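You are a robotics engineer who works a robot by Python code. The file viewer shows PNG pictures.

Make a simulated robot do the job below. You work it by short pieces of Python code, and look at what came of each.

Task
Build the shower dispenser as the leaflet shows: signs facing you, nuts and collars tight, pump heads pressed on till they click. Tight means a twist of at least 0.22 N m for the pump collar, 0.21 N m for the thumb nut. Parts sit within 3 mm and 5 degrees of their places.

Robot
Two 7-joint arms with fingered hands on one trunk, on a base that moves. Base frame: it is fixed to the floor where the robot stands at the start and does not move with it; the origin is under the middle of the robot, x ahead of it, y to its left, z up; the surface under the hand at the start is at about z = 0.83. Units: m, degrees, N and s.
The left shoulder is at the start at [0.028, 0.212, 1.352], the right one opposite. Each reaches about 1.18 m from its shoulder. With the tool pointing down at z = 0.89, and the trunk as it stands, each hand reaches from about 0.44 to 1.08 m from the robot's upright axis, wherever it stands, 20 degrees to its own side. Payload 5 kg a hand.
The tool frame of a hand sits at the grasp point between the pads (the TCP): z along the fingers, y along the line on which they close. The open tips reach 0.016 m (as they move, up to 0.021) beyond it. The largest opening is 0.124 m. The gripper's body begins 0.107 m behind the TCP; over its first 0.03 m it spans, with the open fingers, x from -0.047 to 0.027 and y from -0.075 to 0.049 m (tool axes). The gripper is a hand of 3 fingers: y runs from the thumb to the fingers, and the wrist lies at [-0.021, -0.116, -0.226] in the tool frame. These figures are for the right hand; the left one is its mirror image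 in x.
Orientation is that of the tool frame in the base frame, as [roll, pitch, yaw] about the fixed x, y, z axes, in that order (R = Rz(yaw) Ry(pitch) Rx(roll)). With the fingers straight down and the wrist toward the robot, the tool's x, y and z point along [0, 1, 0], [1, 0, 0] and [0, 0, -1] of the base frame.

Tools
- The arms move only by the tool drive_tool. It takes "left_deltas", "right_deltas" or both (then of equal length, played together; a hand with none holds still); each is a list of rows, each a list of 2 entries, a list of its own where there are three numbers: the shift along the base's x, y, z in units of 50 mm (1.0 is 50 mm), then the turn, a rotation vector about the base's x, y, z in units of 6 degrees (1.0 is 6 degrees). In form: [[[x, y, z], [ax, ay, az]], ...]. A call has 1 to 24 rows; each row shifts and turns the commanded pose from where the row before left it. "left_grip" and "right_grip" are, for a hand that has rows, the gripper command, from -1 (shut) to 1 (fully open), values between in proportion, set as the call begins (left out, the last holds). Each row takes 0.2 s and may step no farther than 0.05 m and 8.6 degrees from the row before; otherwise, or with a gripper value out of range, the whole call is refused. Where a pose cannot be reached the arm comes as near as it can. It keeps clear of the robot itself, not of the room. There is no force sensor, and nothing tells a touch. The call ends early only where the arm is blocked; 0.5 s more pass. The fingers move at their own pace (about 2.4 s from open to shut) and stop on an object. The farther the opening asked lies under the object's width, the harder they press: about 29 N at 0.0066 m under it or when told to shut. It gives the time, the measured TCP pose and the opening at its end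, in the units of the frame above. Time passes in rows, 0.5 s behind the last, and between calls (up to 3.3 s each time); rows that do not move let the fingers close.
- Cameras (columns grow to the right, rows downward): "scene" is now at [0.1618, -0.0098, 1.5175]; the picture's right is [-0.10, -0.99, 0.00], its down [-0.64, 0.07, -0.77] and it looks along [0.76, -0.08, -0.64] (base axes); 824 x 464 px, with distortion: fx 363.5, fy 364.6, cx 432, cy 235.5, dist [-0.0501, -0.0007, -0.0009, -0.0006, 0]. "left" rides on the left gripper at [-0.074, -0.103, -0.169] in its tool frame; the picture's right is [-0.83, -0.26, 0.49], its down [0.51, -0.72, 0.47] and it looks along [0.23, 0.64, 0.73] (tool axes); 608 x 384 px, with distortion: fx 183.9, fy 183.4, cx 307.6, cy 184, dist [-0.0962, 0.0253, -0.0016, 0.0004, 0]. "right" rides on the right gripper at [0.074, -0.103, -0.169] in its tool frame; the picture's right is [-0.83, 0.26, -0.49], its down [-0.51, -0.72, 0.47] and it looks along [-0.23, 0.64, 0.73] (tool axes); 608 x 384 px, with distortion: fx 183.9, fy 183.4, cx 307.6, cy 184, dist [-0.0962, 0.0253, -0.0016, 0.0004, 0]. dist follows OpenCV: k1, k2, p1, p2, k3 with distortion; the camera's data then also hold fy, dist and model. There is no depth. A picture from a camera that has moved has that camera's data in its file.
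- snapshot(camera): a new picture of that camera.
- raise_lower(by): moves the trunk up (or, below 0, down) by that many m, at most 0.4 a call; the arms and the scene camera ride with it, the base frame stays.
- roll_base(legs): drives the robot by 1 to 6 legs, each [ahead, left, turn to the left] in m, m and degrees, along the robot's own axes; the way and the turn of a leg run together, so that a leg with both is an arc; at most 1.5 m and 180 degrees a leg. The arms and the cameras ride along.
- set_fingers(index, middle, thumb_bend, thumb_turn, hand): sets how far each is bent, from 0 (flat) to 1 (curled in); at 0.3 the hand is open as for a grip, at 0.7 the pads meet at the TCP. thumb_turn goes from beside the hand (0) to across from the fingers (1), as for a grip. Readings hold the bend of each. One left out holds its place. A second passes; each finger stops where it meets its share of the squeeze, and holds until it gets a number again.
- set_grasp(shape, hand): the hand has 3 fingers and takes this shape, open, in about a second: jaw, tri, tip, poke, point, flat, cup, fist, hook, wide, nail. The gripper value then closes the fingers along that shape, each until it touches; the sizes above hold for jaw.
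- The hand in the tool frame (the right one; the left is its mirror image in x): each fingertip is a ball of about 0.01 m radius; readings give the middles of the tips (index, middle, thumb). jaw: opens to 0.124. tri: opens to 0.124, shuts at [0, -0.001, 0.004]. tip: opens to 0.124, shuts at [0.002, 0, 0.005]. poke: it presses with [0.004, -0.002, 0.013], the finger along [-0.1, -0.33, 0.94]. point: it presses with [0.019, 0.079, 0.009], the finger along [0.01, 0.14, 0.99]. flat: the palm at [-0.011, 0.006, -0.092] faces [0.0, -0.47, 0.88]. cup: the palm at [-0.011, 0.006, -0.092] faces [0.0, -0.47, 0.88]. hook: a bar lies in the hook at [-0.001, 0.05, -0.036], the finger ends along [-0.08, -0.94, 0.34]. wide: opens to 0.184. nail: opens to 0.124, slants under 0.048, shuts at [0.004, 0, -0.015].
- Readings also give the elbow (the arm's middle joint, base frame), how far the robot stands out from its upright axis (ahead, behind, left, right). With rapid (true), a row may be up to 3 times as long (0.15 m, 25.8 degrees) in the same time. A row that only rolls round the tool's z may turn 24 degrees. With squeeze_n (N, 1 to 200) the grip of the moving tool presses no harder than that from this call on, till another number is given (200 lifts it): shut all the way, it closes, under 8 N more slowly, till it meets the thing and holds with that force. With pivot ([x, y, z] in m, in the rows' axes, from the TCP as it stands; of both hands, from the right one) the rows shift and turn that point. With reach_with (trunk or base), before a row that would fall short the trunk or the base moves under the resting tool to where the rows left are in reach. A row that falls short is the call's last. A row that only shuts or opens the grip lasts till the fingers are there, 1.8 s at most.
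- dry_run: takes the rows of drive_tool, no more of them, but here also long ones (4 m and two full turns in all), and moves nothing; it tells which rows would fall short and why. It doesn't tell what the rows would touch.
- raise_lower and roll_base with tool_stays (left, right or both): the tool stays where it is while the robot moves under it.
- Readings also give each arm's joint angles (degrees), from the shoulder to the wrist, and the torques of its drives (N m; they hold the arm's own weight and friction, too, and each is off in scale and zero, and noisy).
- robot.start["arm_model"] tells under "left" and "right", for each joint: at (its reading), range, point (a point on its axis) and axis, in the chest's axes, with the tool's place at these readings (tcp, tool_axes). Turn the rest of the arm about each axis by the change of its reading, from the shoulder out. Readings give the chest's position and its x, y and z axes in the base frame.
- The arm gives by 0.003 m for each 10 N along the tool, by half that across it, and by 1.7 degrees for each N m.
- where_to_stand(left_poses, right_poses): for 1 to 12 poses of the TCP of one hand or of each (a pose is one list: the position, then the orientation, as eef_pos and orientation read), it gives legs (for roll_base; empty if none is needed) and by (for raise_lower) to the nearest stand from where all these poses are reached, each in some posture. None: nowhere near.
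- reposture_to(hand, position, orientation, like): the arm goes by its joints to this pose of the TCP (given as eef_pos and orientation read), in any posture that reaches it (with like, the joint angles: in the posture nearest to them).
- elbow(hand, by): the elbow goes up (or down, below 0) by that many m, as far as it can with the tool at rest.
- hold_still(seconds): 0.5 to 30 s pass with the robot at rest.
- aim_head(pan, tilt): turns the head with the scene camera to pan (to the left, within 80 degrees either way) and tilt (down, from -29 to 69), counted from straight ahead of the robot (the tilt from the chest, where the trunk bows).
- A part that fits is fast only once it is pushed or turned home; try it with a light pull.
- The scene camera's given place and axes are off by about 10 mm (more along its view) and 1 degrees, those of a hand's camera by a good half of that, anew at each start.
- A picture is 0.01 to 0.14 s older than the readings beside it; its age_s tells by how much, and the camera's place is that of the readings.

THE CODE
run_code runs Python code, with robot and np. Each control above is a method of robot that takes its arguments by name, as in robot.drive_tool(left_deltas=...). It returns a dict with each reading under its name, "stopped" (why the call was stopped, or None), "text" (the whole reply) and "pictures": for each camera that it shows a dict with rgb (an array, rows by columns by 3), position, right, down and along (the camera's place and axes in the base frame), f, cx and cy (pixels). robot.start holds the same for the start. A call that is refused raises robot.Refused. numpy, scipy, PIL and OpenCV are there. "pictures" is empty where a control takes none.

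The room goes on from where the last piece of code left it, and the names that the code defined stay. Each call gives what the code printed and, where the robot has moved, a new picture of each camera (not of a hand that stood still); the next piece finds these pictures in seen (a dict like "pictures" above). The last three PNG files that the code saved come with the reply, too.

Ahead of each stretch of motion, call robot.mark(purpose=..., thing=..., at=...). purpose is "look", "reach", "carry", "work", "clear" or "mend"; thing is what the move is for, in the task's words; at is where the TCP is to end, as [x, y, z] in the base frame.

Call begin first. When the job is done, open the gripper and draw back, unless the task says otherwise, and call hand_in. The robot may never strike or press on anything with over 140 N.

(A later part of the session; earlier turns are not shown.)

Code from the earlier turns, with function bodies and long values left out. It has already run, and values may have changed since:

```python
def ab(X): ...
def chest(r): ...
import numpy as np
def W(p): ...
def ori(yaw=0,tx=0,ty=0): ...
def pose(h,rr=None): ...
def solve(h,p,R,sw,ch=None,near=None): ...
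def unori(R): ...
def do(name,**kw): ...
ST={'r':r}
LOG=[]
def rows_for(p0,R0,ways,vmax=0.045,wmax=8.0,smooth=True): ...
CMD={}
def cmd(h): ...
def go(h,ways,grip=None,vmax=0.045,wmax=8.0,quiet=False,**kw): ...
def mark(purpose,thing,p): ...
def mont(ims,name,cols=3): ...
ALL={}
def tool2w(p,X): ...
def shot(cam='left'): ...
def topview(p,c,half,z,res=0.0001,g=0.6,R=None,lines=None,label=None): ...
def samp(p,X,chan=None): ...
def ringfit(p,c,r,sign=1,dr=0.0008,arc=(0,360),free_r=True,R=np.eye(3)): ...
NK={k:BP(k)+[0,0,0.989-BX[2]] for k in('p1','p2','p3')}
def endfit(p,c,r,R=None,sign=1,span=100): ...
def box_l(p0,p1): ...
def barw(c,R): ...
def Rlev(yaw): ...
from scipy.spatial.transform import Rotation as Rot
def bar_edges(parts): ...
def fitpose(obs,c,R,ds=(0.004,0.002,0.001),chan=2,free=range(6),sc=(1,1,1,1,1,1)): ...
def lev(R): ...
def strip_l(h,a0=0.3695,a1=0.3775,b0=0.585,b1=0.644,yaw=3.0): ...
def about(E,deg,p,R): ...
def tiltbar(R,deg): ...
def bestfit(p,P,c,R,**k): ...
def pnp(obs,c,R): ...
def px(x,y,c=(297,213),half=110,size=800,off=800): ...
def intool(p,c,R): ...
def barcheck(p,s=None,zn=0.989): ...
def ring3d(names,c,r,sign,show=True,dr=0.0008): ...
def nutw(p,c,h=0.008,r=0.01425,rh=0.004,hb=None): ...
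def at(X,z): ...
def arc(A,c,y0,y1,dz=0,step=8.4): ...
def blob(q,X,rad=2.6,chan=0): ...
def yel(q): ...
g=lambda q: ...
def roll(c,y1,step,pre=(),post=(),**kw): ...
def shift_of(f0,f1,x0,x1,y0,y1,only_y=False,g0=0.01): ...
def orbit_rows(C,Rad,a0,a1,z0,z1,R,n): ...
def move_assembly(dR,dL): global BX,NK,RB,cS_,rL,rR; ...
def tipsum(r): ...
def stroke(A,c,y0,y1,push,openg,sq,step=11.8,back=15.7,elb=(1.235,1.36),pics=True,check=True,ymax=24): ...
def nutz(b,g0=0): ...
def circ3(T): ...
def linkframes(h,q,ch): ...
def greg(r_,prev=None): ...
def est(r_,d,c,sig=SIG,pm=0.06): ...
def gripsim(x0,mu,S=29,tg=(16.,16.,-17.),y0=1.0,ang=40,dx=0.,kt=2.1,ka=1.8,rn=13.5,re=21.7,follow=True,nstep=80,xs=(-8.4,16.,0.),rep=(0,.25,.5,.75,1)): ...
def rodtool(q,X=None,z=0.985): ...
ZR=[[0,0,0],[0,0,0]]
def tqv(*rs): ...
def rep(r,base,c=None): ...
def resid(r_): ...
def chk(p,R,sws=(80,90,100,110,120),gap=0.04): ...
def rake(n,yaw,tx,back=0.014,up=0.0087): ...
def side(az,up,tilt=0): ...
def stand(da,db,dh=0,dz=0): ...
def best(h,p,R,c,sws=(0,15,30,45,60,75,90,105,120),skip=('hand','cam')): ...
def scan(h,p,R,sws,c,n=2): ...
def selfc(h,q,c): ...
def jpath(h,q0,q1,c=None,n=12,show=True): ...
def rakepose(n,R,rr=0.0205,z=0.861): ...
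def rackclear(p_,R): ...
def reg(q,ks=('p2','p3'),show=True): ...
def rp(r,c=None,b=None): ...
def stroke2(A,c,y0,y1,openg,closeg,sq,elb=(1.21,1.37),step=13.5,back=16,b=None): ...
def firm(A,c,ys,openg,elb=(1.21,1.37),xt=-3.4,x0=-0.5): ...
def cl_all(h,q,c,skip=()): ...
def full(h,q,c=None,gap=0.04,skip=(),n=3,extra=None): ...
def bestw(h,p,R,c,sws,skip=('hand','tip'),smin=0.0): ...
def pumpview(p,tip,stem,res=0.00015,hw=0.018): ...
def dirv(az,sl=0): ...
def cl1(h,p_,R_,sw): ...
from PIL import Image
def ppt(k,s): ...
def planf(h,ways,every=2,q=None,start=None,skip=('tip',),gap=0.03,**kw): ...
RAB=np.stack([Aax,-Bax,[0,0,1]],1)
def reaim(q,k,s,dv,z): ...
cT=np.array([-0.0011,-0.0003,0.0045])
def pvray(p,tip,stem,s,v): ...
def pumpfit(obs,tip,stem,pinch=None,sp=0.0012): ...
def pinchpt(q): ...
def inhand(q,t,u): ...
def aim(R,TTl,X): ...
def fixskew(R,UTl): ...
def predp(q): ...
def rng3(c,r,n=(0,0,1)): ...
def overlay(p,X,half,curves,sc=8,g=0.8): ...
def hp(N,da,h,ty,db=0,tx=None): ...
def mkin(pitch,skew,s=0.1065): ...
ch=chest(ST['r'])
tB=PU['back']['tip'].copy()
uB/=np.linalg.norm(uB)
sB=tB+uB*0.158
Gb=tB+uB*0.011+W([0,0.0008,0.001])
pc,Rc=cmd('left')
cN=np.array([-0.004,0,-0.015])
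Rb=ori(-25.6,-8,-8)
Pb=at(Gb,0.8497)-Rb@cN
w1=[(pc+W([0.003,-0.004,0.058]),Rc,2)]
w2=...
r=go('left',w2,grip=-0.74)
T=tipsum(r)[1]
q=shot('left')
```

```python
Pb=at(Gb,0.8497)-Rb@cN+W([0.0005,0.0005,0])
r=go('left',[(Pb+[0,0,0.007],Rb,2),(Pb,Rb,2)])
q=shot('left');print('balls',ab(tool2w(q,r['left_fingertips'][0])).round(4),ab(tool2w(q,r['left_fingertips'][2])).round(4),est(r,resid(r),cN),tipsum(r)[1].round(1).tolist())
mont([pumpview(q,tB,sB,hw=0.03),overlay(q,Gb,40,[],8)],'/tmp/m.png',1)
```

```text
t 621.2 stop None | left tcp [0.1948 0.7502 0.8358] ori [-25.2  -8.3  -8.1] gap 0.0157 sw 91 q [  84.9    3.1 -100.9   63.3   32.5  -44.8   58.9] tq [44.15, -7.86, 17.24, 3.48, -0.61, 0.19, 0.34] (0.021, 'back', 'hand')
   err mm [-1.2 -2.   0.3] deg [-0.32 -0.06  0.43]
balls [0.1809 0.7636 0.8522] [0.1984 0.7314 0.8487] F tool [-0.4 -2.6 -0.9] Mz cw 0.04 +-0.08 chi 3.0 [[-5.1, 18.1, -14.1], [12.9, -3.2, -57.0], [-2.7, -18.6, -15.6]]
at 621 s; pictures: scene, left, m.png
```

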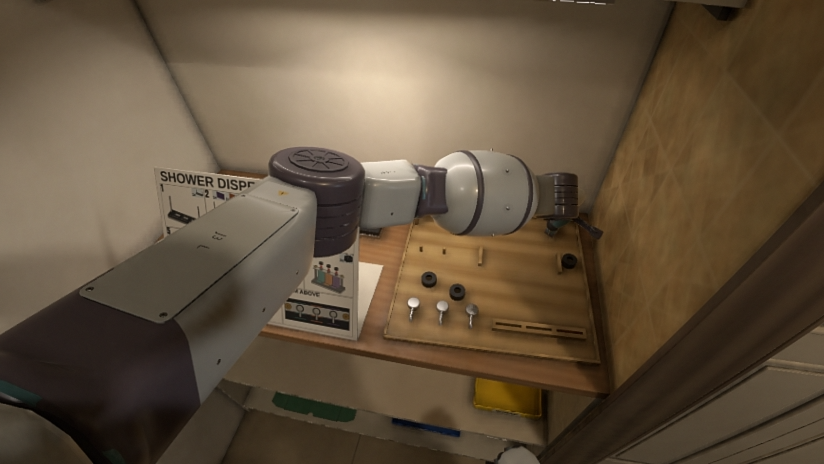

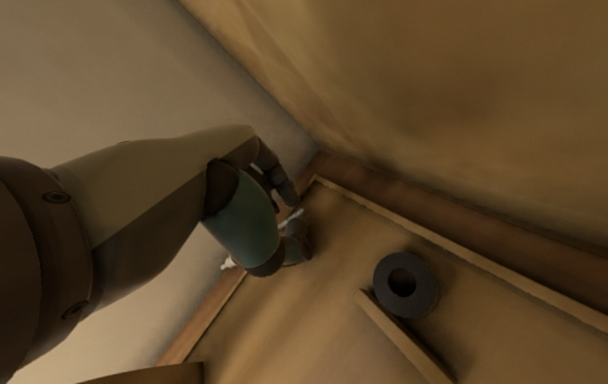

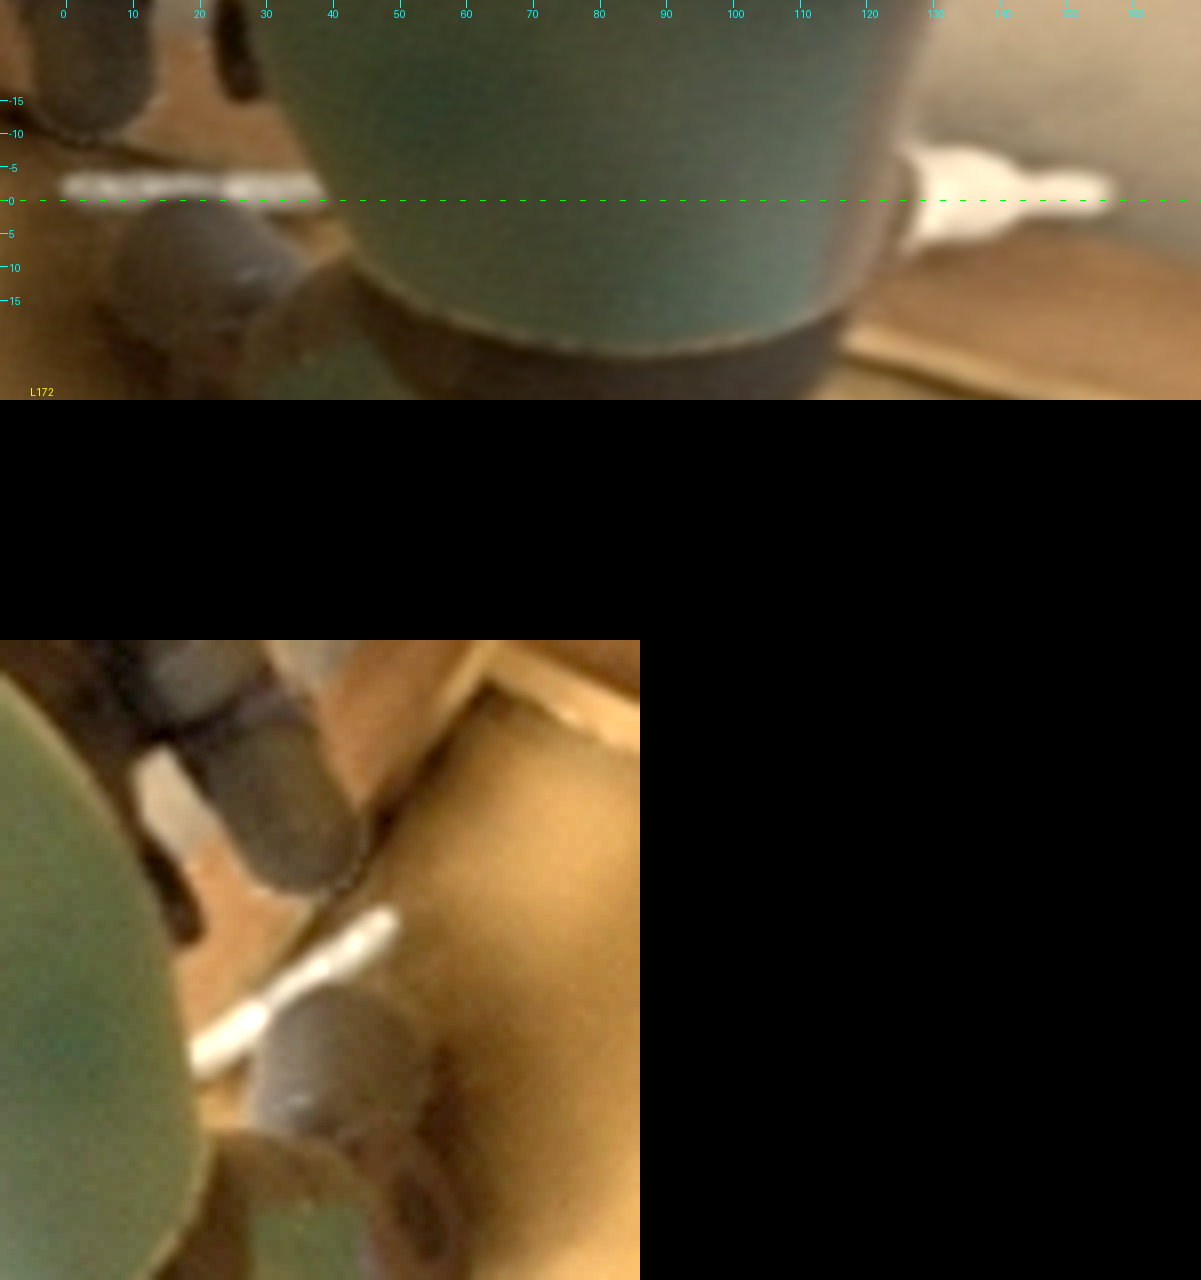

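```python
P1=Pb+W([0.0005,0,-0.0012])
r=do('drive_tool',left_deltas=[[((P1-Pb)/0.05).tolist(),[0,0,0]],ZR,ZR,ZR],left_grip=-1,squeeze_n=6);CMD['left']=type(CMD['left'])((P1,Rb))
T=tipsum(r)[1];print(r['clock'],r['left_finger_gap'],T.round(1).tolist(),pose('left')[0][2])
q=shot('left');ims=[overlay(q,Gb,40,[],8)]
mark('carry','pump',W([0.22,0.52,0.84]))
r=go('left',[(P1+W([0,-0.001,0.008]),Rb,2),(P1+W([0,-0.004,0.022]),Rb,2)]);T=tipsum(r)[1];print(r['left_finger_gap'],T.round(1).tolist())
q=shot('left');s_=shot('scene');ims.append(overlay(q,pinchpt(q),40,[],8));mont(ims,'/tmp/t.png',2)
dd=q['pose'][0]-ALL['L172']['pose'][0]
mont([pumpview(p_,tB+dd,sB+dd,hw=0.03) for p_ in (q,s_)],'/tmp/m.png',1)
```

```text
622.5 0.0025 [[-7.2, 9.0, -14.2], [12.6, -5.1, -61.2], [-2.9, -12.9, -18.1]] 0.8348
t 624.0 stop None | left tcp [0.1947 0.7465 0.8559] ori [-25.2  -8.3  -8.1] gap 0.001 sw 91 q [  86.5    4.2 -100.9   66.4   33.2  -46.7   59.5] tq [47.0, -7.14, 18.74, 2.94, -0.95, 0.09, 0.49] (0.025, 'back', 'hand')
   err mm [-1.7 -1.7 -0.4] deg [-0.32 -0.06  0.43]
0.001 [[-5.7, 7.8, -15.9], [12.7, -3.5, -71.5], [-3.5, -11.2, -17.7]]
at 624 s; pictures: scene, left, t.png, m.png
```

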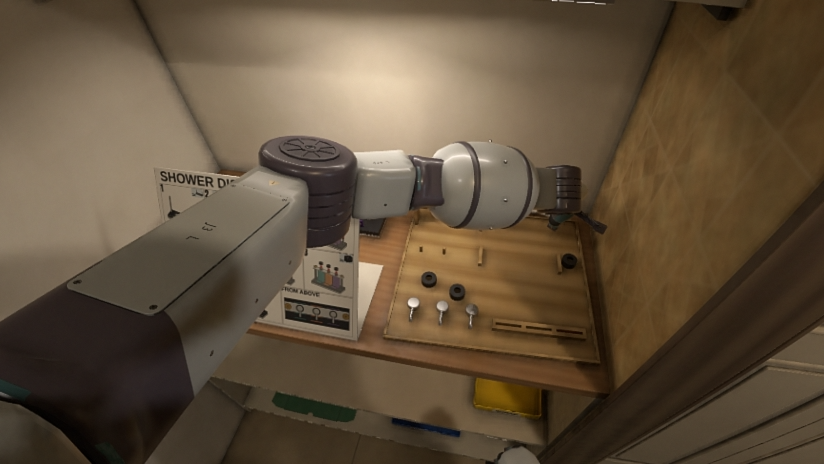

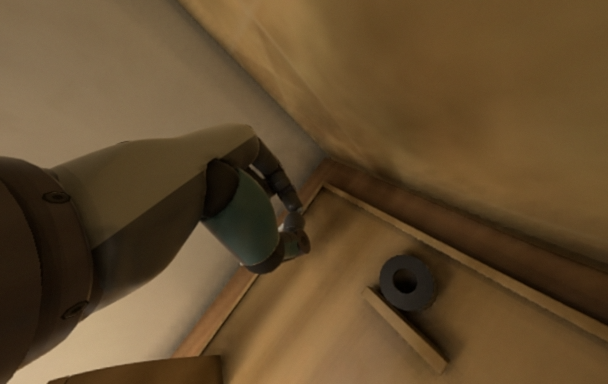

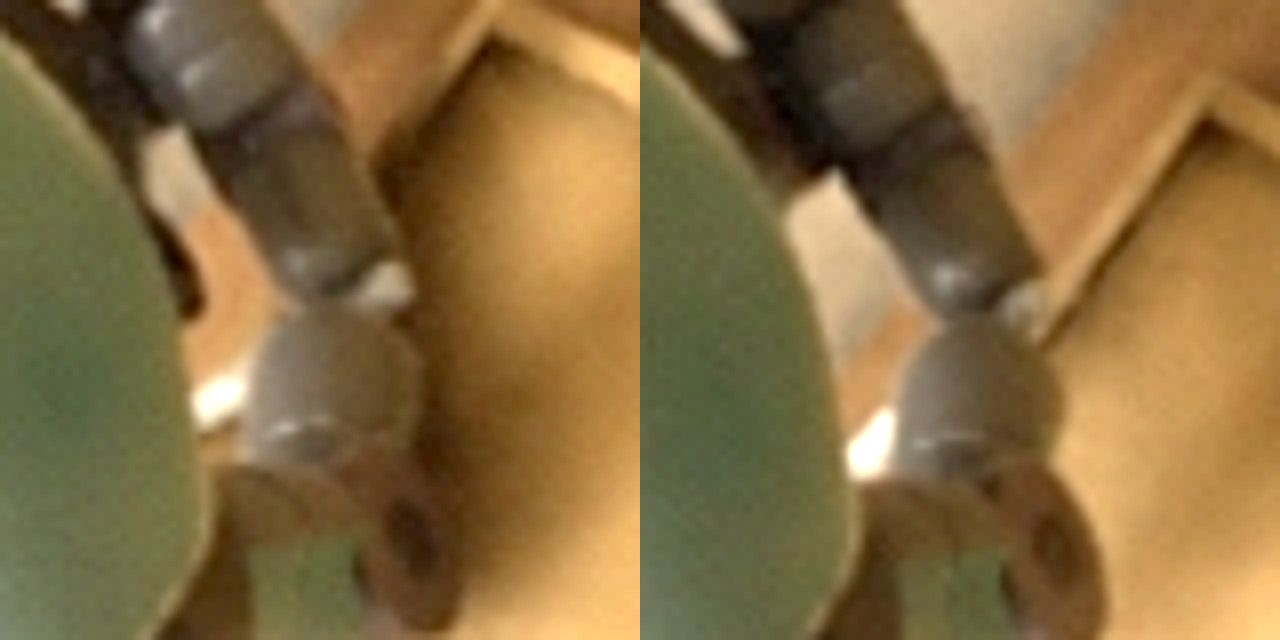

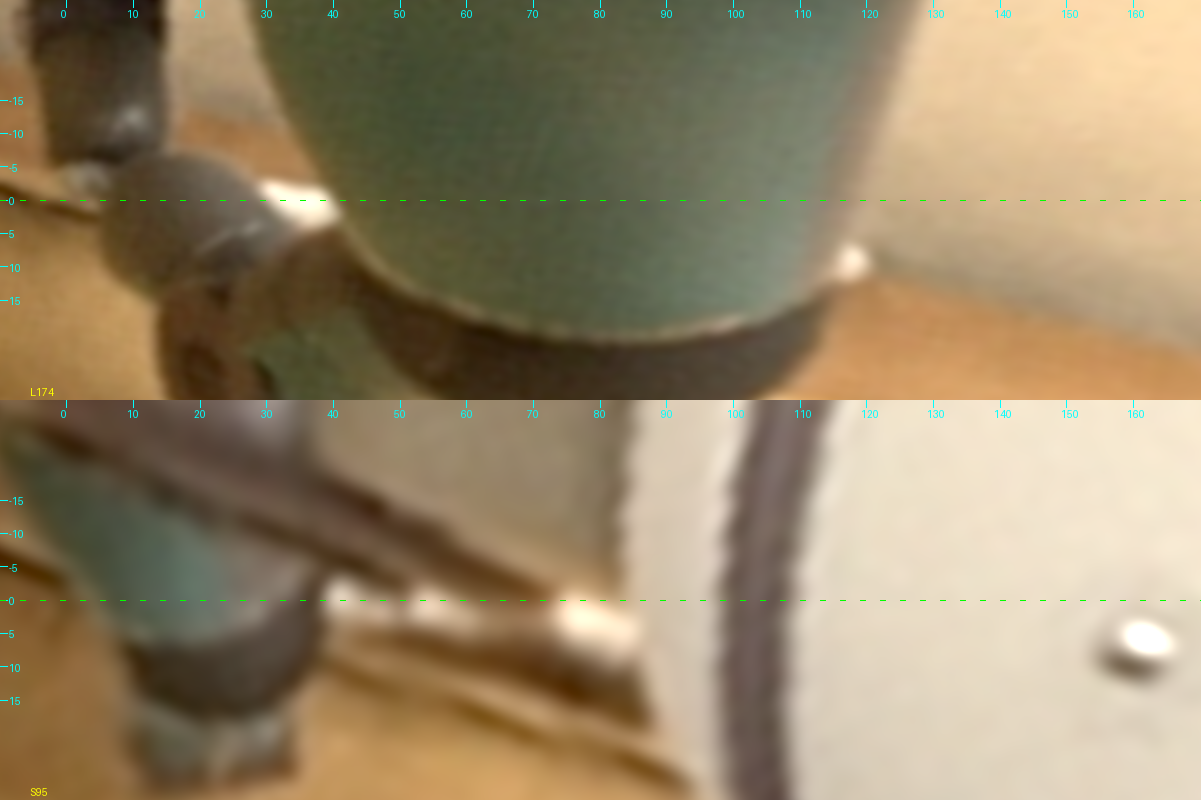

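```python
cN=np.array([-0.0046,-0.0017,-0.0138]);pc,Rc=cmd('left');P0=pose('left')[0]+Rc@cN;print(ab(P0))
Lh=0.149;S=W([0.322,0.809,0.8345]);print(np.linalg.norm(S-P0))
def trail(S,P):
    h=P[2]-S[2]
    if h>=Lh: return P-[0,0,Lh]
    d=(S-P)[:2];return np.r_[P[:2]+d/np.linalg.norm(d)*np.sqrt(Lh**2-h*h),S[2]]
def perp(R,d):
    "least turn that puts the tool's y square to d"
    y=R[:,1];y2=y-d*(y@d);y2/=np.linalg.norm(y2);ax=np.cross(y,y2);return Rot.from_rotvec(ax/max(np.linalg.norm(ax),1e-9)*np.arcsin(np.linalg.norm(ax))).as_matrix()@R
ways=[];Sx=S.copy()
for P_,o in (((0.202,0.741,0.892),(-26,-9,-2)),((0.217,0.738,0.917),(-25,-11,4)),((0.237,0.736,0.94),(-23,-13,10)),((0.258,0.735,0.958),(-20,-14,14)),((0.275,0.735,0.972),(-17,-14,17)),((0.285,0.738,0.982),(-14,-10,18)),((0.29,0.735,1.005),(-12,-3,18))):
    P_=W(P_);Sx=trail(Sx,P_);d=(Sx-P_)/Lh;R_=perp(ori(*o),d);dt=R_.T@d;ways.append((P_-R_@cN,R_,2));print(ab(Sx).round(3),np.round(unori(R_)),'in-hand %.0f'%np.degrees(np.arctan2(dt[2],dt[0])))
dt=Rc.T@(S-P0);print(np.degrees(np.arctan2(dt[2],dt[0])),dt[1]/Lh)
qq=planf('left',ways,every=2)
```

```text
[0.1904 0.7405 0.8686]
0.15219481146813346
[0.322 0.809 0.834] [-26.  -9.  -2.] in-hand 25
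[0.32  0.808 0.834] [-26. -12.   4.] in-hand 31
[0.317 0.805 0.834] [-25. -15.   9.] in-hand 38
[0.312 0.799 0.834] [-22. -18.  13.] in-hand 47
[0.304 0.785 0.834] [-18. -16.  17.] in-hand 57
[0.293 0.758 0.834] [-14.  -7.  18.] in-hand 67
[0.29  0.735 0.856] [-12.   0.  18.] in-hand 72
21.06689933284032 0.0006021993397676785
0 [0.201 0.747 0.868] [-26.  -8.  -5.] sw 91 j2 29 [(0.014, 'back', 'hand'), (0.041, 'rightwall', 'hand')]
2 [0.212 0.745 0.891] [-26. -10.   1.] sw 90 j2 33 [(0.015, 'back', 'hand'), (0.042, 'leaflet', 'fore')]
4 [0.228 0.743 0.915] [-26. -13.   7.] sw 88 j2 38 [(0.017, 'back', 'hand'), (0.023, 'leaflet', 'fore')]
6 [0.247 0.741 0.936] [-24. -16.  11.] sw 86 j2 42 [(0.011, 'leaflet', 'fore'), (0.02, 'back', 'hand')]
8 [0.265 0.741 0.952] [-20. -17.  15.] sw 85 j2 45 [(0.002, 'leaflet', 'fore'), (0.021, 'back', 'hand')]
10 [0.279 0.741 0.963] [-16. -11.  18.] sw 86 j2 46 [(0.015, 'leaflet', 'fore'), (0.016, 'back', 'hand')]
12 [0.287 0.739 0.979] [-13.  -3.  18.] sw 88 j2 45 [(0.011, 'back', 'hand'), (0.044, 'leaflet', 'fore')]
13 [0.29  0.737 0.99 ] [-12.   0.  18.] sw 89 j2 44 [(0.01, 'back', 'hand'), (0.06, 'upshelf', 'fore')]
rows 14 worst (0.001, 'leaflet', 'fore')
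at 624 s; pictures: none, as the robot has not moved
```

```python
ways=[];Sx=S.copy();Lh=0.151
for P_,o in (((0.201,0.741,0.892),(-26,-8,-7)),((0.214,0.739,0.917),(-26,-9,-6)),((0.232,0.738,0.94),(-25,-10,-5)),((0.252,0.738,0.958),(-22,-12,-3)),((0.268,0.738,0.973),(-19,-12,-1)),((0.279,0.738,0.984),(-15,-9,2)),((0.284,0.728,1.006),(-12,-3,4))):
    P_=W(P_);Sx=trail(Sx,P_);d=(Sx-P_)/Lh;R_=perp(ori(*o),d);dt=R_.T@d;ways.append((P_-R_@cN,R_,2));print(ab(Sx).round(3),np.round(unori(R_)),'in-hand %.0f'%np.degrees(np.arctan2(dt[2],dt[0])))
qq=planf('left',ways,every=2)
```

```text
[0.323 0.809 0.834] [-26.  -8.  -7.] in-hand 30
[0.32  0.808 0.834] [-27.  -9.  -6.] in-hand 40
[0.317 0.805 0.834] [-27. -12.  -5.] in-hand 51
[0.312 0.801 0.834] [-24. -15.  -3.] in-hand 61
[0.303 0.787 0.834] [-20. -14.  -1.] in-hand 72
[0.288 0.757 0.834] [-15.  -6.   2.] in-hand 83
[0.284 0.728 0.855] [-12.   0.   4.] in-hand 86
0 [0.201 0.748 0.868] [-26.  -8.  -8.] sw 91 j2 28 [(0.015, 'back', 'hand'), (0.038, 'rightwall', 'hand')]
2 [0.211 0.746 0.892] [-26.  -9.  -7.] sw 92 j2 31 [(0.017, 'back', 'hand'), (0.05, 'rightwall', 'hand')]
4 [0.226 0.745 0.916] [-27. -11.  -6.] sw 91 j2 34 [(0.02, 'back', 'hand'), (0.061, 'leaflet', 'fore')]
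6 [0.245 0.745 0.936] [-25. -13.  -4.] sw 91 j2 37 [(0.023, 'back', 'hand'), (0.051, 'leaflet', 'fore')]
8 [0.263 0.745 0.953] [-22. -14.  -2.] sw 89 j2 40 [(0.025, 'back', 'hand'), (0.045, 'leaflet', 'fore')]
10 [0.277 0.743 0.965] [-17. -10.   1.] sw 89 j2 41 [(0.02, 'back', 'hand'), (0.057, 'leaflet', 'fore')]
12 [0.285 0.736 0.981] [-13.  -3.   3.] sw 89 j2 40 [(0.018, 'back', 'hand'), (0.061, 'upshelf', 'fore')]
13 [0.287 0.73  0.992] [-12.   0.   4.] sw 89 j2 40 [(0.02, 'back', 'hand'), (0.047, 'upshelf', 'fore')]
rows 14 worst (0.015, 'back', 'hand')
at 624 s; pictures: none, as the robot has not moved
```

```python
r=go('left',ways[:2]);T=tipsum(r)[1];print(r['left_finger_gap'],T.round(1).tolist())
q=shot('left');s_=shot('scene');Pn=q['pose'][0]+q['pose'][1]@cN;Sx=trail(S,Pn);d=(Sx-Pn)/Lh
mont([pumpview(p_,Pn-d*0.007,Sx,hw=0.03) for p_ in (q,s_)],'/tmp/m.png',1)
Image.fromarray(overlay(q,pinchpt(q),50,[],8)).save('/tmp/t.png')
```

```text
t 625.3 stop None | left tcp [0.2175 0.7426 0.9028] ori [-26.1  -9.5  -5.9] gap 0.001 sw 91 q [ 89.2   9.5 -99.3  73.7  35.5 -46.8  58.5] tq [47.37, -5.94, 20.01, 2.7, -0.9, 0.19, 0.34] (0.029, 'back', 'hand')
   err mm [-0.1 -2.6 -1.4] deg [ 0.1  -0.2   0.58]
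0.001 [[-5.7, 7.8, -15.9], [12.7, -3.5, -71.5], [-3.5, -11.2, -17.7]]
at 625 s; pictures: scene, left, m.png, t.png
```

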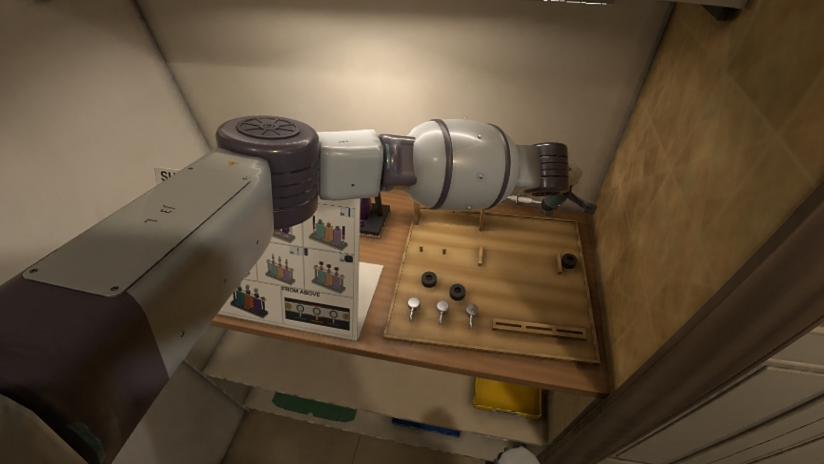

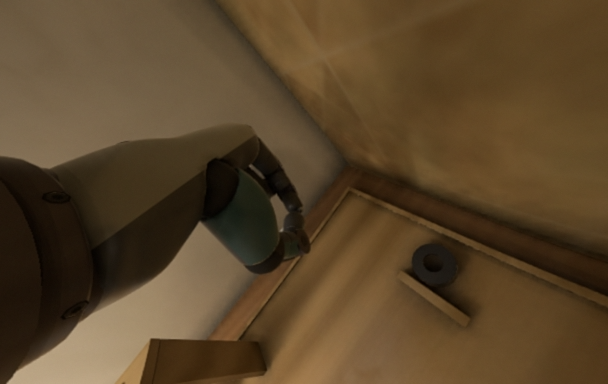

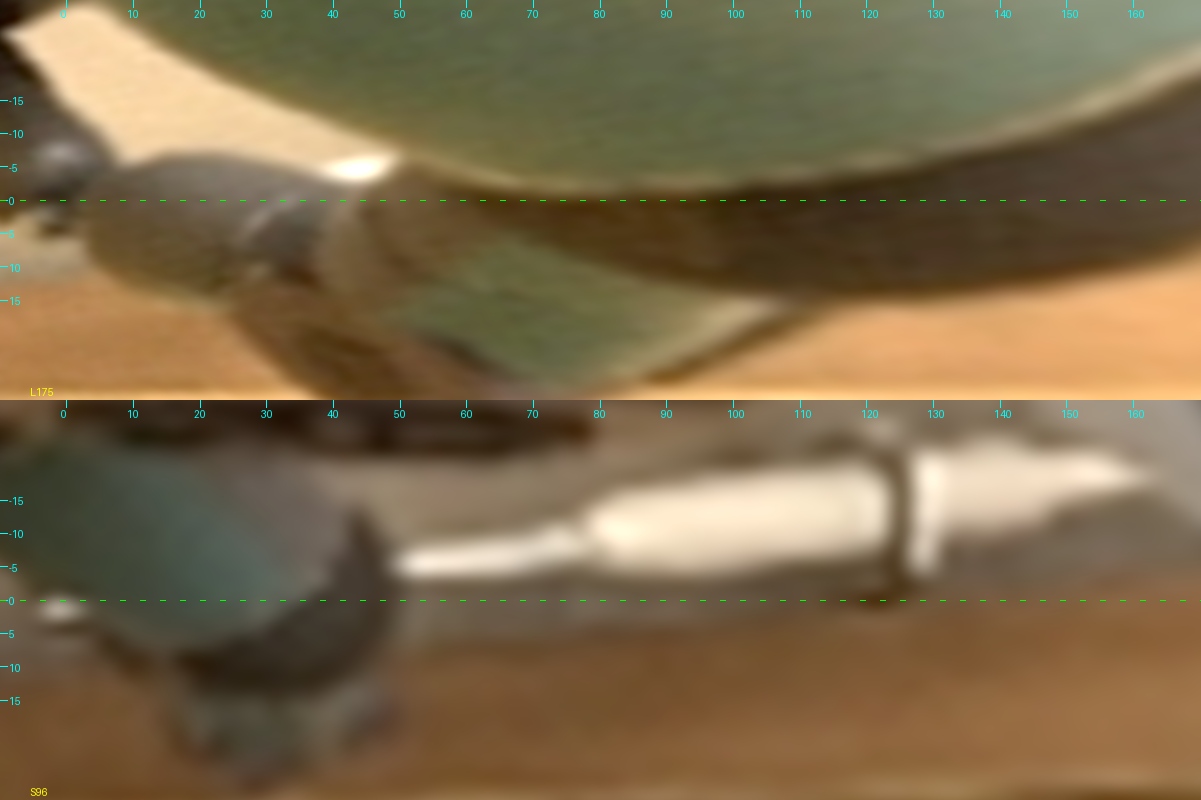

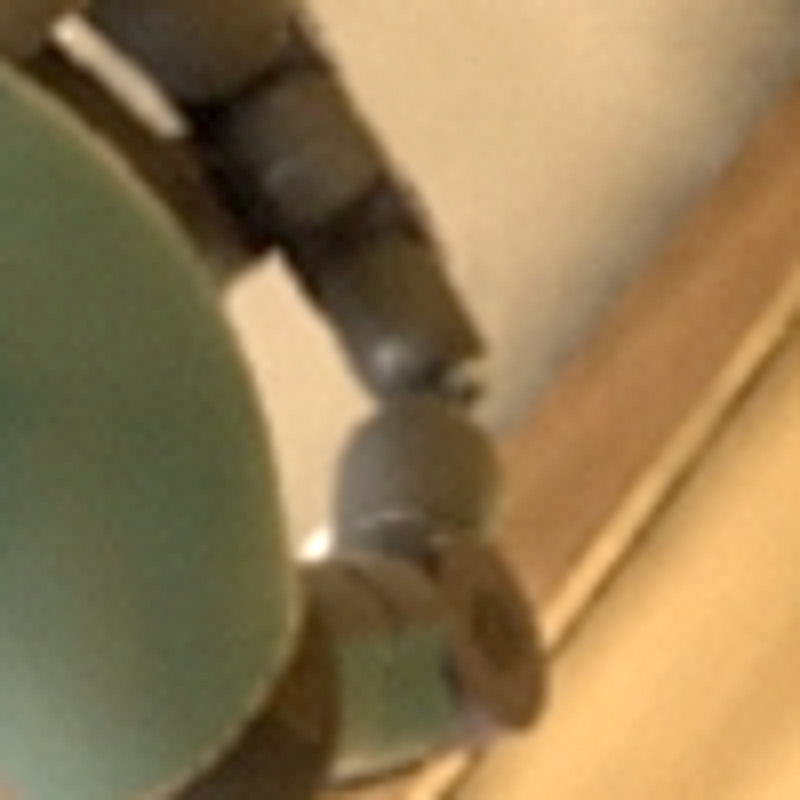

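```python
t0_,s0_=Pn-d*0.007,Sx
t,u,cs=pumpfit([(s_,158,161,-19.3,1.5),(s_,119.6,125,-13.5,1.5),(s_,82,83,-9.5,1.5),(s_,0,-1.5,1.5,1.5),(q,0,-1.5,1.5,1.0)],t0_,s0_,Pn,sp=0.002)
# the axis must lie square to the pinch
print(ab(t).round(4),ab(u).round(3),cs,'slope %.0f'%np.degrees(np.arcsin(-u[2])),(q['pose'][1].T@u).round(3),'stem',ab(t+u*0.158).round(3))
ut=np.array([np.cos(np.radians(29)),0,np.sin(np.radians(29))])
Rl=ori(-6,-2,-4);Pl=W([0.222,0.512,0.8495])-Rl@cN
wl=[(W([0.222,0.70,0.925]),ori(-22,-5,-6),2),(Pl+W([0,0.01,0.075]),Rl,6),(Pl+W([0.001,0,0.03]),Rl,3),(Pl,Rl,3)]
qq=planf('left',wl,every=3)
rows,poses=rows_for(*cmd('left'),wl);print([ab(p_+R_@(cN+ut*0.15)).round(3).tolist() for p_,R_ in poses])
Rg=ori(-6,-1,28);Pg=W([0.318,0.522,0.8505])-Rg@cT
wg=[(Pl+W([0.01,0,0.04]),ori(-6,-2,2)),(Pg+W([0,0,0.035]),Rg),(Pg,Rg)]
qq=planf('left',wg,every=2,q=qq,start=(Pl,Rl))
N3=NK['p3']+W([0.0003,0.0008,0]);Ri=ori(0,0,-58);Pi=N3+[0,0,0.122]-Ri@cT
wi=[(Pg+W([0.01,0.01,0.06]),ori(-4,0,20)),(W([0.45,0.60,1.04]),ori(0,0,-8)),(W([0.66,0.645,1.115]),ori(0,0,-42)),(Pi+W([-0.02,-0.02,0.012]),Ri),(Pi,Ri),(N3+[0,0,0.06]-ori(0,0,-54)@cT,ori(0,0,-54)),(N3+[0,0,0.018]-ori(0,0,-50)@cT,ori(0,0,-50))]
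qq=planf('left',wi,every=2,q=qq,start=(Pg,Rg));print(qq.round(0))
```

```text
[0.207  0.7327 0.9182] [ 0.751  0.516 -0.412] 2.6 slope 24 [0.852 0.062 0.52 ] stem [0.326 0.814 0.853]
0 [0.22  0.723 0.915] [-24.  -7.  -6.] sw 91 j2 33 [(0.038, 'back', 'hand'), (0.059, 'rightwall', 'hand')]
3 [0.224 0.642 0.92 ] [-17.  -4.  -5.] sw 89 j2 35 [(0.045, 'rightwall', 'cam'), (0.066, 'rightwall', 'hand')]
6 [0.226 0.554 0.913] [-9. -3. -4.] sw 87 j6 36 [(0.031, 'rightwall', 'cam'), (0.075, 'rightwall', 'hand')]
9 [0.228 0.518 0.881] [-6. -2. -4.] sw 85 j6 33 [(0.027, 'rightwall', 'cam'), (0.047, 'jamb', 'cam')]
12 [0.228 0.515 0.846] [-6. -2. -4.] sw 85 j6 35 [(0.027, 'rightwall', 'cam'), (0.044, 'jamb', 'cam')]
13 [0.227 0.515 0.836] [-6. -2. -4.] sw 85 j6 35 [(0.026, 'rightwall', 'cam'), (0.044, 'jamb', 'cam')]
rows 14 worst (0.026, 'rightwall', 'cam')
[[0.339, 0.781, 0.869], [0.344, 0.752, 0.88], [0.347, 0.716, 0.876], [0.349, 0.681, 0.873], [0.352, 0.645, 0.87], [0.354, 0.61, 0.867], [0.355, 0.574, 0.864], [0.357, 0.538, 0.861], [0.357, 0.535, 0.846], [0.358, 0.532, 0.831], [0.358, 0.528, 0.816], [0.358, 0.528, 0.806], [0.357, 0.528, 0.796], [0.357, 0.528, 0.786]]
0 [0.237 0.515 0.876] [-6. -2.  2.] sw 84 j4 38 [(0.054, 'rightwall', 'cam'), (0.066, 'jamb', 'cam')]
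2 [0.279 0.519 0.883] [-6. -1. 15.] sw 84 j4 33 [(0.058, 'leaflet', 'fore'), (0.118, 'desk', 'hand')]
4 [0.321 0.523 0.889] [-6. -1. 28.] sw 85 j4 32 [(0.044, 'leaflet', 'fore'), (0.074, 'leaflet', 'neck')]
5 [0.321 0.523 0.854] [-6. -1. 28.] sw 84 j4 35 [(0.031, 'leaflet', 'fore'), (0.064, 'leaflet', 'neck')]
rows 6 worst (0.031, 'leaflet', 'fore')
0 [0.326 0.528 0.884] [-5. -0. 24.] sw 85 j4 33 [(0.044, 'leaflet', 'fore'), (0.081, 'leaflet', 'neck')]
2 [0.355 0.546 0.939] [-3.  0. 14.] sw 88 j4 30 [(0.063, 'leaflet', 'fore'), (0.095, 'rack', 'hand')]
4 [0.402 0.573 0.99 ] [-2.  0.  3.] sw 91 j4 31 [(0.091, 'leaflet', 'fore'), (0.119, 'rack', 'hand')]
6 [0.45 0.6  1.04] [-0.  0. -8.] sw 94 j4 33 [(0.084, 'upshelf', 'fore'), (0.088, 'upshelf', 'drum')]
8 [0.52  0.615 1.065] [ -0.   0. -19.] sw 97 j6 30 [(0.064, 'upshelf', 'drum'), (0.069, 'upshelf', 'fore')]
10 [0.59 0.63 1.09] [  0.   0. -31.] sw 100 j6 26 [(0.046, 'upshelf', 'drum'), (0.057, 'upshelf', 'fore')]
12 [0.66  0.645 1.115] [  0.   0. -42.] sw 104 j6 23 [(0.034, 'upshelf', 'drum'), (0.049, 'upshelf', 'fore')]
14 [0.735 0.658 1.121] [  0.   0. -50.] sw 106 j6 25 [(0.038, 'upshelf', 'drum'), (0.049, 'upshelf', 'fore')]
16 [0.81  0.672 1.126] [  0.   0. -58.] sw 109 j6 27 [(0.049, 'upshelf', 'drum'), (0.049, 'upshelf', 'fore')]
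18 [0.83  0.692 1.083] [  0.   0. -56.] sw 109 j3 29 [(0.051, 'upshelf', 'fore'), (0.06, 'leaflet', 'cam')]
20 [0.83  0.692 1.011] [  0.   0. -50.] sw 110 j3 30 [(0.058, 'leaflet', 'drum'), (0.062, 'leaflet', 'neck')]
rows 21 worst (0.034, 'upshelf', 'drum')
[ 107.   46. -117.   94.   29.  -77.   48.]
at 625 s; pictures: none, as the robot has not moved
```

```python
wl=[(W([0.215,0.715,0.935]),ori(-25,-7,-6),2),(W([0.213,0.63,0.94]),ori(-20,-4,-5),4),(Pl+W([0,0.012,0.085]),Rl,5)]
qq=planf('left',wl,every=30)
r=go('left',wl);T=tipsum(r)[1];print(r['left_finger_gap'],T.round(1).tolist())
q=shot('left');s_=shot('scene');Pn=q['pose'][0]+q['pose'][1]@cN;d=q['pose'][1]@np.array([0.852,0.062,0.52]);t0_,s0_=Pn-d*0.008,Pn+d*0.15
mont([pumpview(p_,t0_,s0_,hw=0.03) for p_ in (s_,)]+[overlay(s_,Pn+d*0.06,60,[],6)],'/tmp/m.png',1)
```

```text
0 [0.216 0.73  0.92 ] [-26.  -8.  -6.] sw 91 j2 33 [(0.032, 'back', 'hand'), (0.056, 'rightwall', 'hand')]
10 [0.227 0.527 0.921] [-6. -2. -4.] sw 86 j6 31 [(0.026, 'rightwall', 'cam'), (0.054, 'jamb', 'cam')]
rows 11 worst (0.026, 'rightwall', 'cam')
t 628.1 stop None | left tcp [0.2274 0.5273 0.9199] ori [-5.5 -2.4 -3.9] gap 0.001 sw 85 q [ 87.   13.7 -98.6 105.3  31.2 -84.3  88.6] tq [38.45, -5.54, 20.54, 5.04, -1.63, -0.37, 0.43] (0.021, 'rightwall', 'cam')
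   err mm [ 0.2  0.6 -1.2] deg [-0.38 -0.14  0.53]
0.001 [[-5.7, 7.8, -15.9], [12.7, -3.5, -71.5], [-3.5, -11.2, -17.7]]
at 628 s; pictures: scene, left, m.png
```

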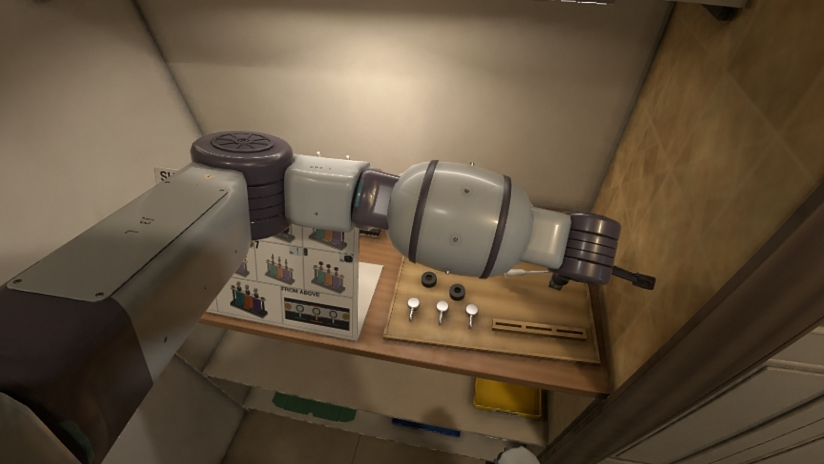

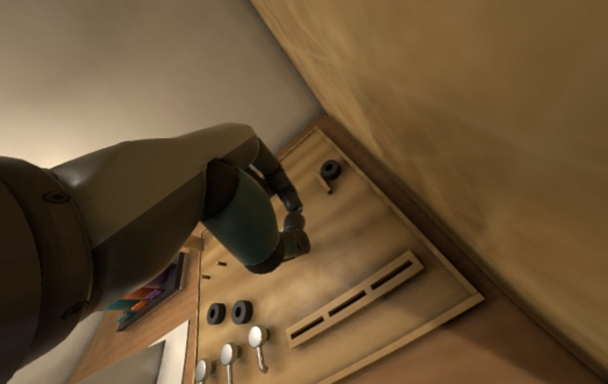

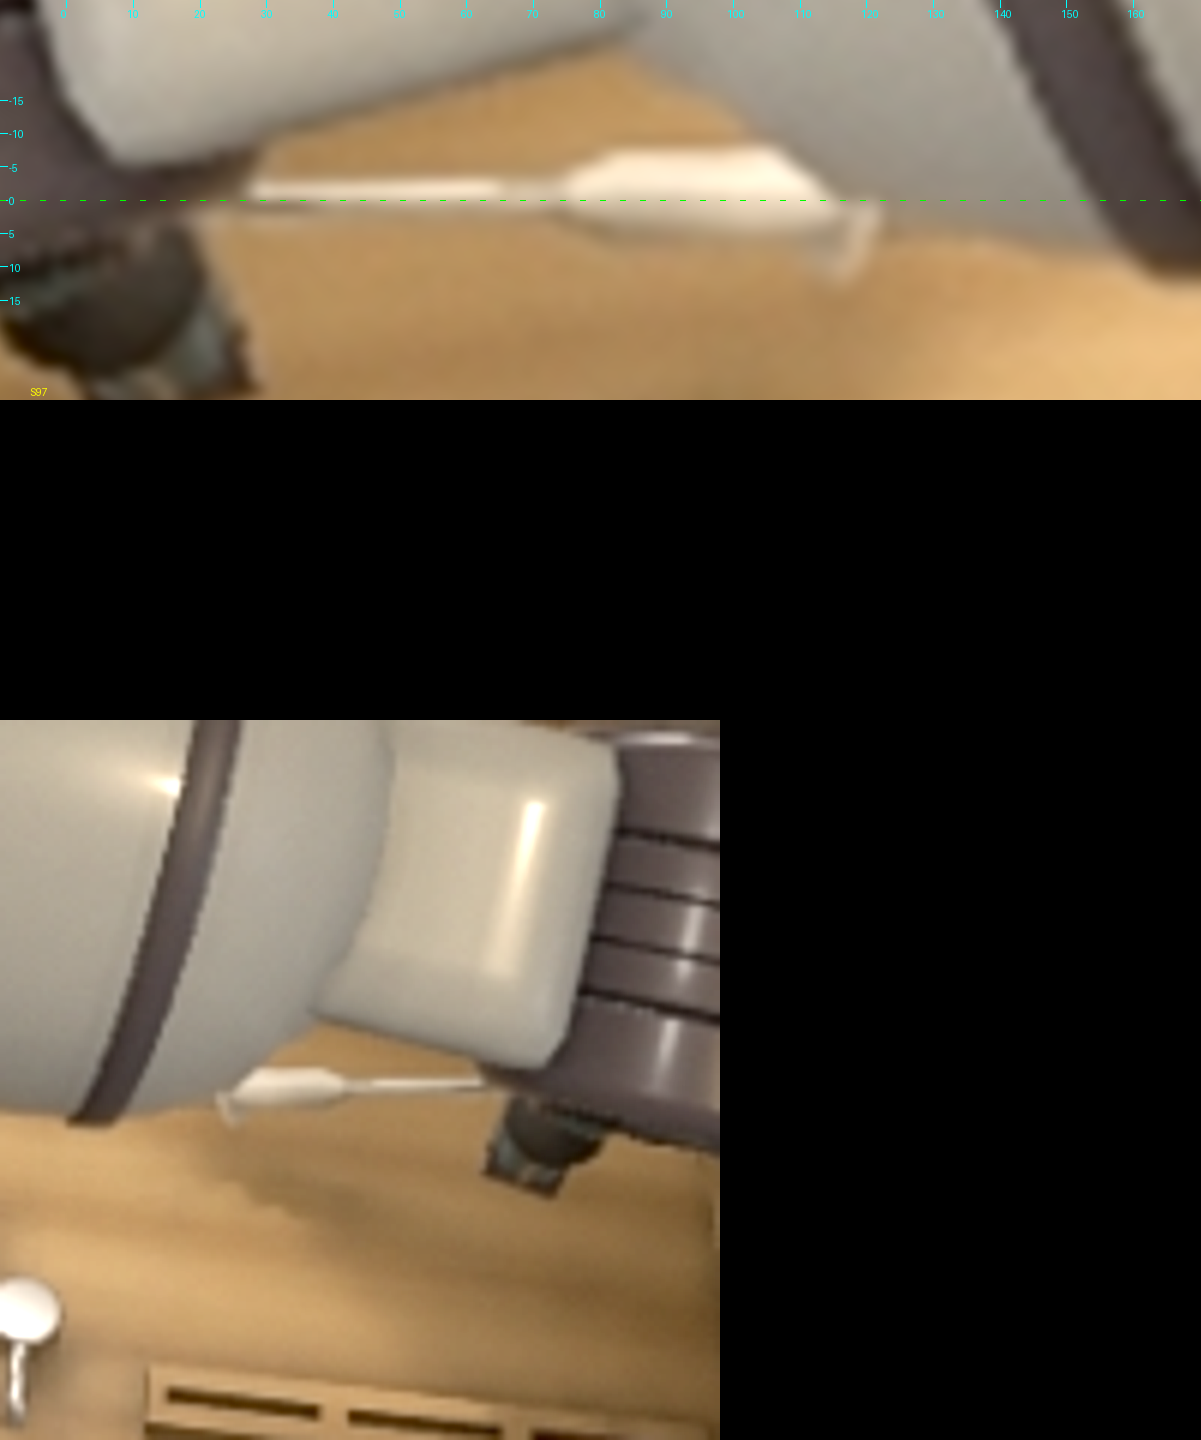

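```python
Pl=W([0.222,0.512,0.8505])-Rl@cN
r=go('left',[(Pl+W([0.002,0.008,0.06]),Rl,2),(Pl+W([0.001,0.002,0.025]),Rl,3),(Pl,Rl,4)]);T=tipsum(r)[1];print(r['left_finger_gap'],T.round(1).tolist())
mark('clear','pump',Pl+[0,0,0.045])
r=do('drive_tool',left_deltas=[ZR],left_grip=-0.7);print(r['clock'],r['left_finger_gap'])
Rh=ori(-6,-1,10);Ph=W([0.262,0.516,0.893])
r=go('left',[(Pl+[0,0,0.02],Rl,1),(Ph,Rh,2)])
q=shot('left');s_=shot('scene')
Image.fromarray(topview(s_,W([0.29,0.52,0.85]),(0.11,0.06),0.849,res=0.0002,R=RAB)).save('/tmp/t.png')
Image.fromarray(topview(q,W([0.29,0.52,0.85]),(0.11,0.06),0.849,res=0.0002,R=RAB)).save('/tmp/m.png')
```

```text
t 630.4 stop None | left tcp [0.2257 0.5123 0.8368] ori [-5.7 -2.2 -4.1] gap 0.0001 sw 85 q [  81.7   12.6 -103.1  101.1   25.   -80.3   91.4] tq [36.59, -5.66, 19.33, 6.69, -1.36, -0.46, 0.42] (0.021, 'rightwall', 'cam')
   err mm [-1.6 -2.4 -0.3] deg [-0.2   0.08  0.35]
0.0001 [[-5.7, 7.8, -15.9], [13.0, -3.2, -70.0], [-2.8, -11.2, -17.6]]
631.9 0.0187
t 632.9 stop None | left tcp [0.262  0.5128 0.8922] ori [-5.5 -1.3 10. ] gap 0.0191 sw 83 q [ 81.7  24.4 -97.1 110.3  27.  -69.8  92.8] tq [36.6, -3.38, 20.25, 6.87, -1.17, -0.01, 0.31] (0.067, 'leaflet', 'fore')
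   err mm [ 0.  -3.2 -0.8] deg [-0.28 -0.03  0.53]
at 633 s; pictures: scene, left, t.png, m.png
```

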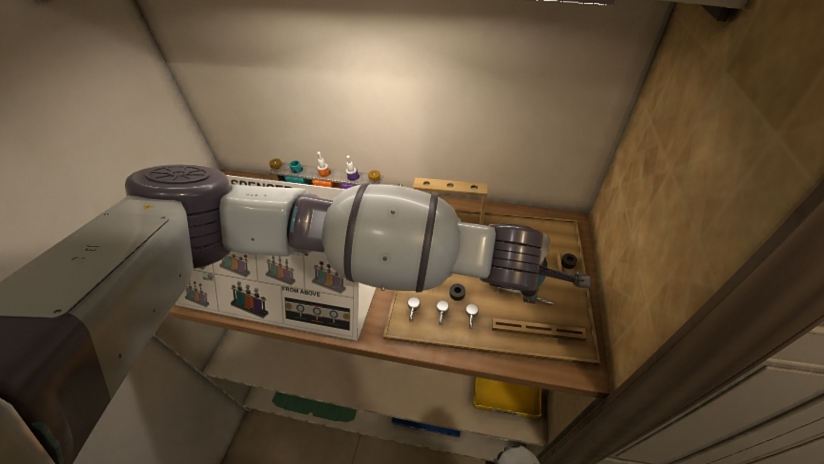

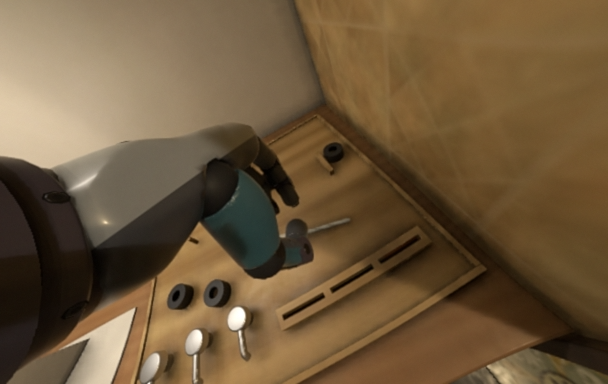

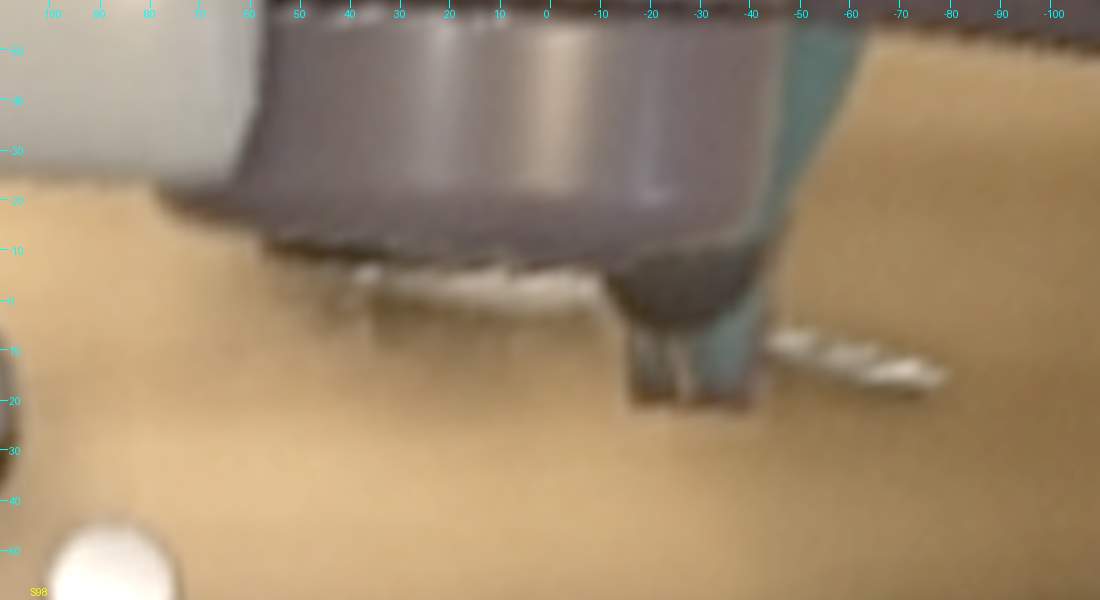

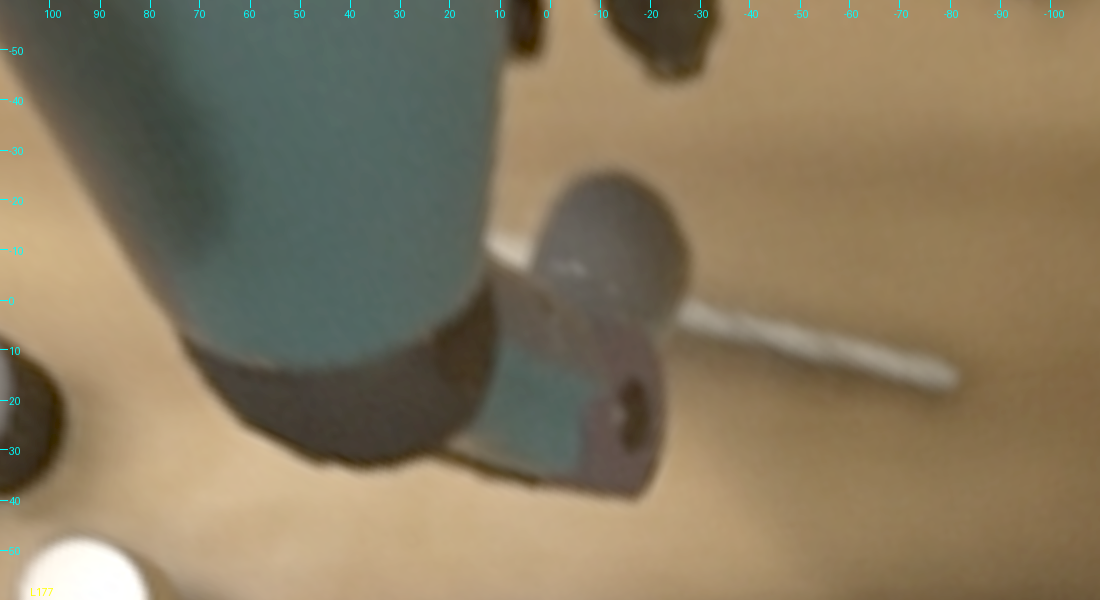

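```python
def fromtop(p,c,da,df,z0,z):
    X=c+W([da/1000,-df/1000,0]);X[2]=z0;d=X-p['position'];return p['position']+d*(z-p['position'][2])/d[2]
C0=W([0.29,0.52,0.85])
A_=fromtop(q,C0,-81.5,16,0.849,0.8418);B_=fromtop(q,C0,-27,3,0.849,0.8460);print(ab(A_).round(4),ab(B_).round(4))
print(ab(fromtop(s_,C0,-79,15.5,0.849,0.8418)).round(4),ab(fromtop(s_,C0,36,-10,0.849,0.851)).round(4))
u3=(B_-A_)/np.linalg.norm(B_-A_);print(ab(u3),np.degrees(np.arctan2(ab(u3)[1],ab(u3)[0])))
t3,s3=A_,A_+u3*0.158;G3=t3+u3*0.105;print(ab(G3))
mont([pumpview(p_,t3,s3,hw=0.02) for p_ in (q,s_)],'/tmp/m.png',1)
ch=chest(ST['r'])
for yw in (-11,-6,0):
    print(yw,' '.join('ty%d:%s'%(ty,'/'.join('%d'%cl1('left',G3+[0,0,0.004],ori(yw,0,ty),sw) for sw in (80,90,100,110))) for ty in (15,20,25,30)))
```

```text
[0.2079 0.5076 0.8418] [0.2635 0.5187 0.846 ]
[0.2092 0.5093 0.8418] [0.3262 0.5286 0.851 ]
[0.978  0.1953 0.0738] 11.292307432368613
[0.3105 0.5281 0.8496]
-11 ty15:32/34/36/42 ty20:27/28/30/35 ty25:21/22/23/27 ty30:15/15/16/19
-6 ty15:37/39/42/49 ty20:34/35/37/41 ty25:29/30/31/34 ty30:24/24/25/26
0 ty15:43/45/48/55 ty20:40/40/43/49 ty25:37/37/38/42 ty30:33/32/33/36
at 633 s; pictures: m.png
```

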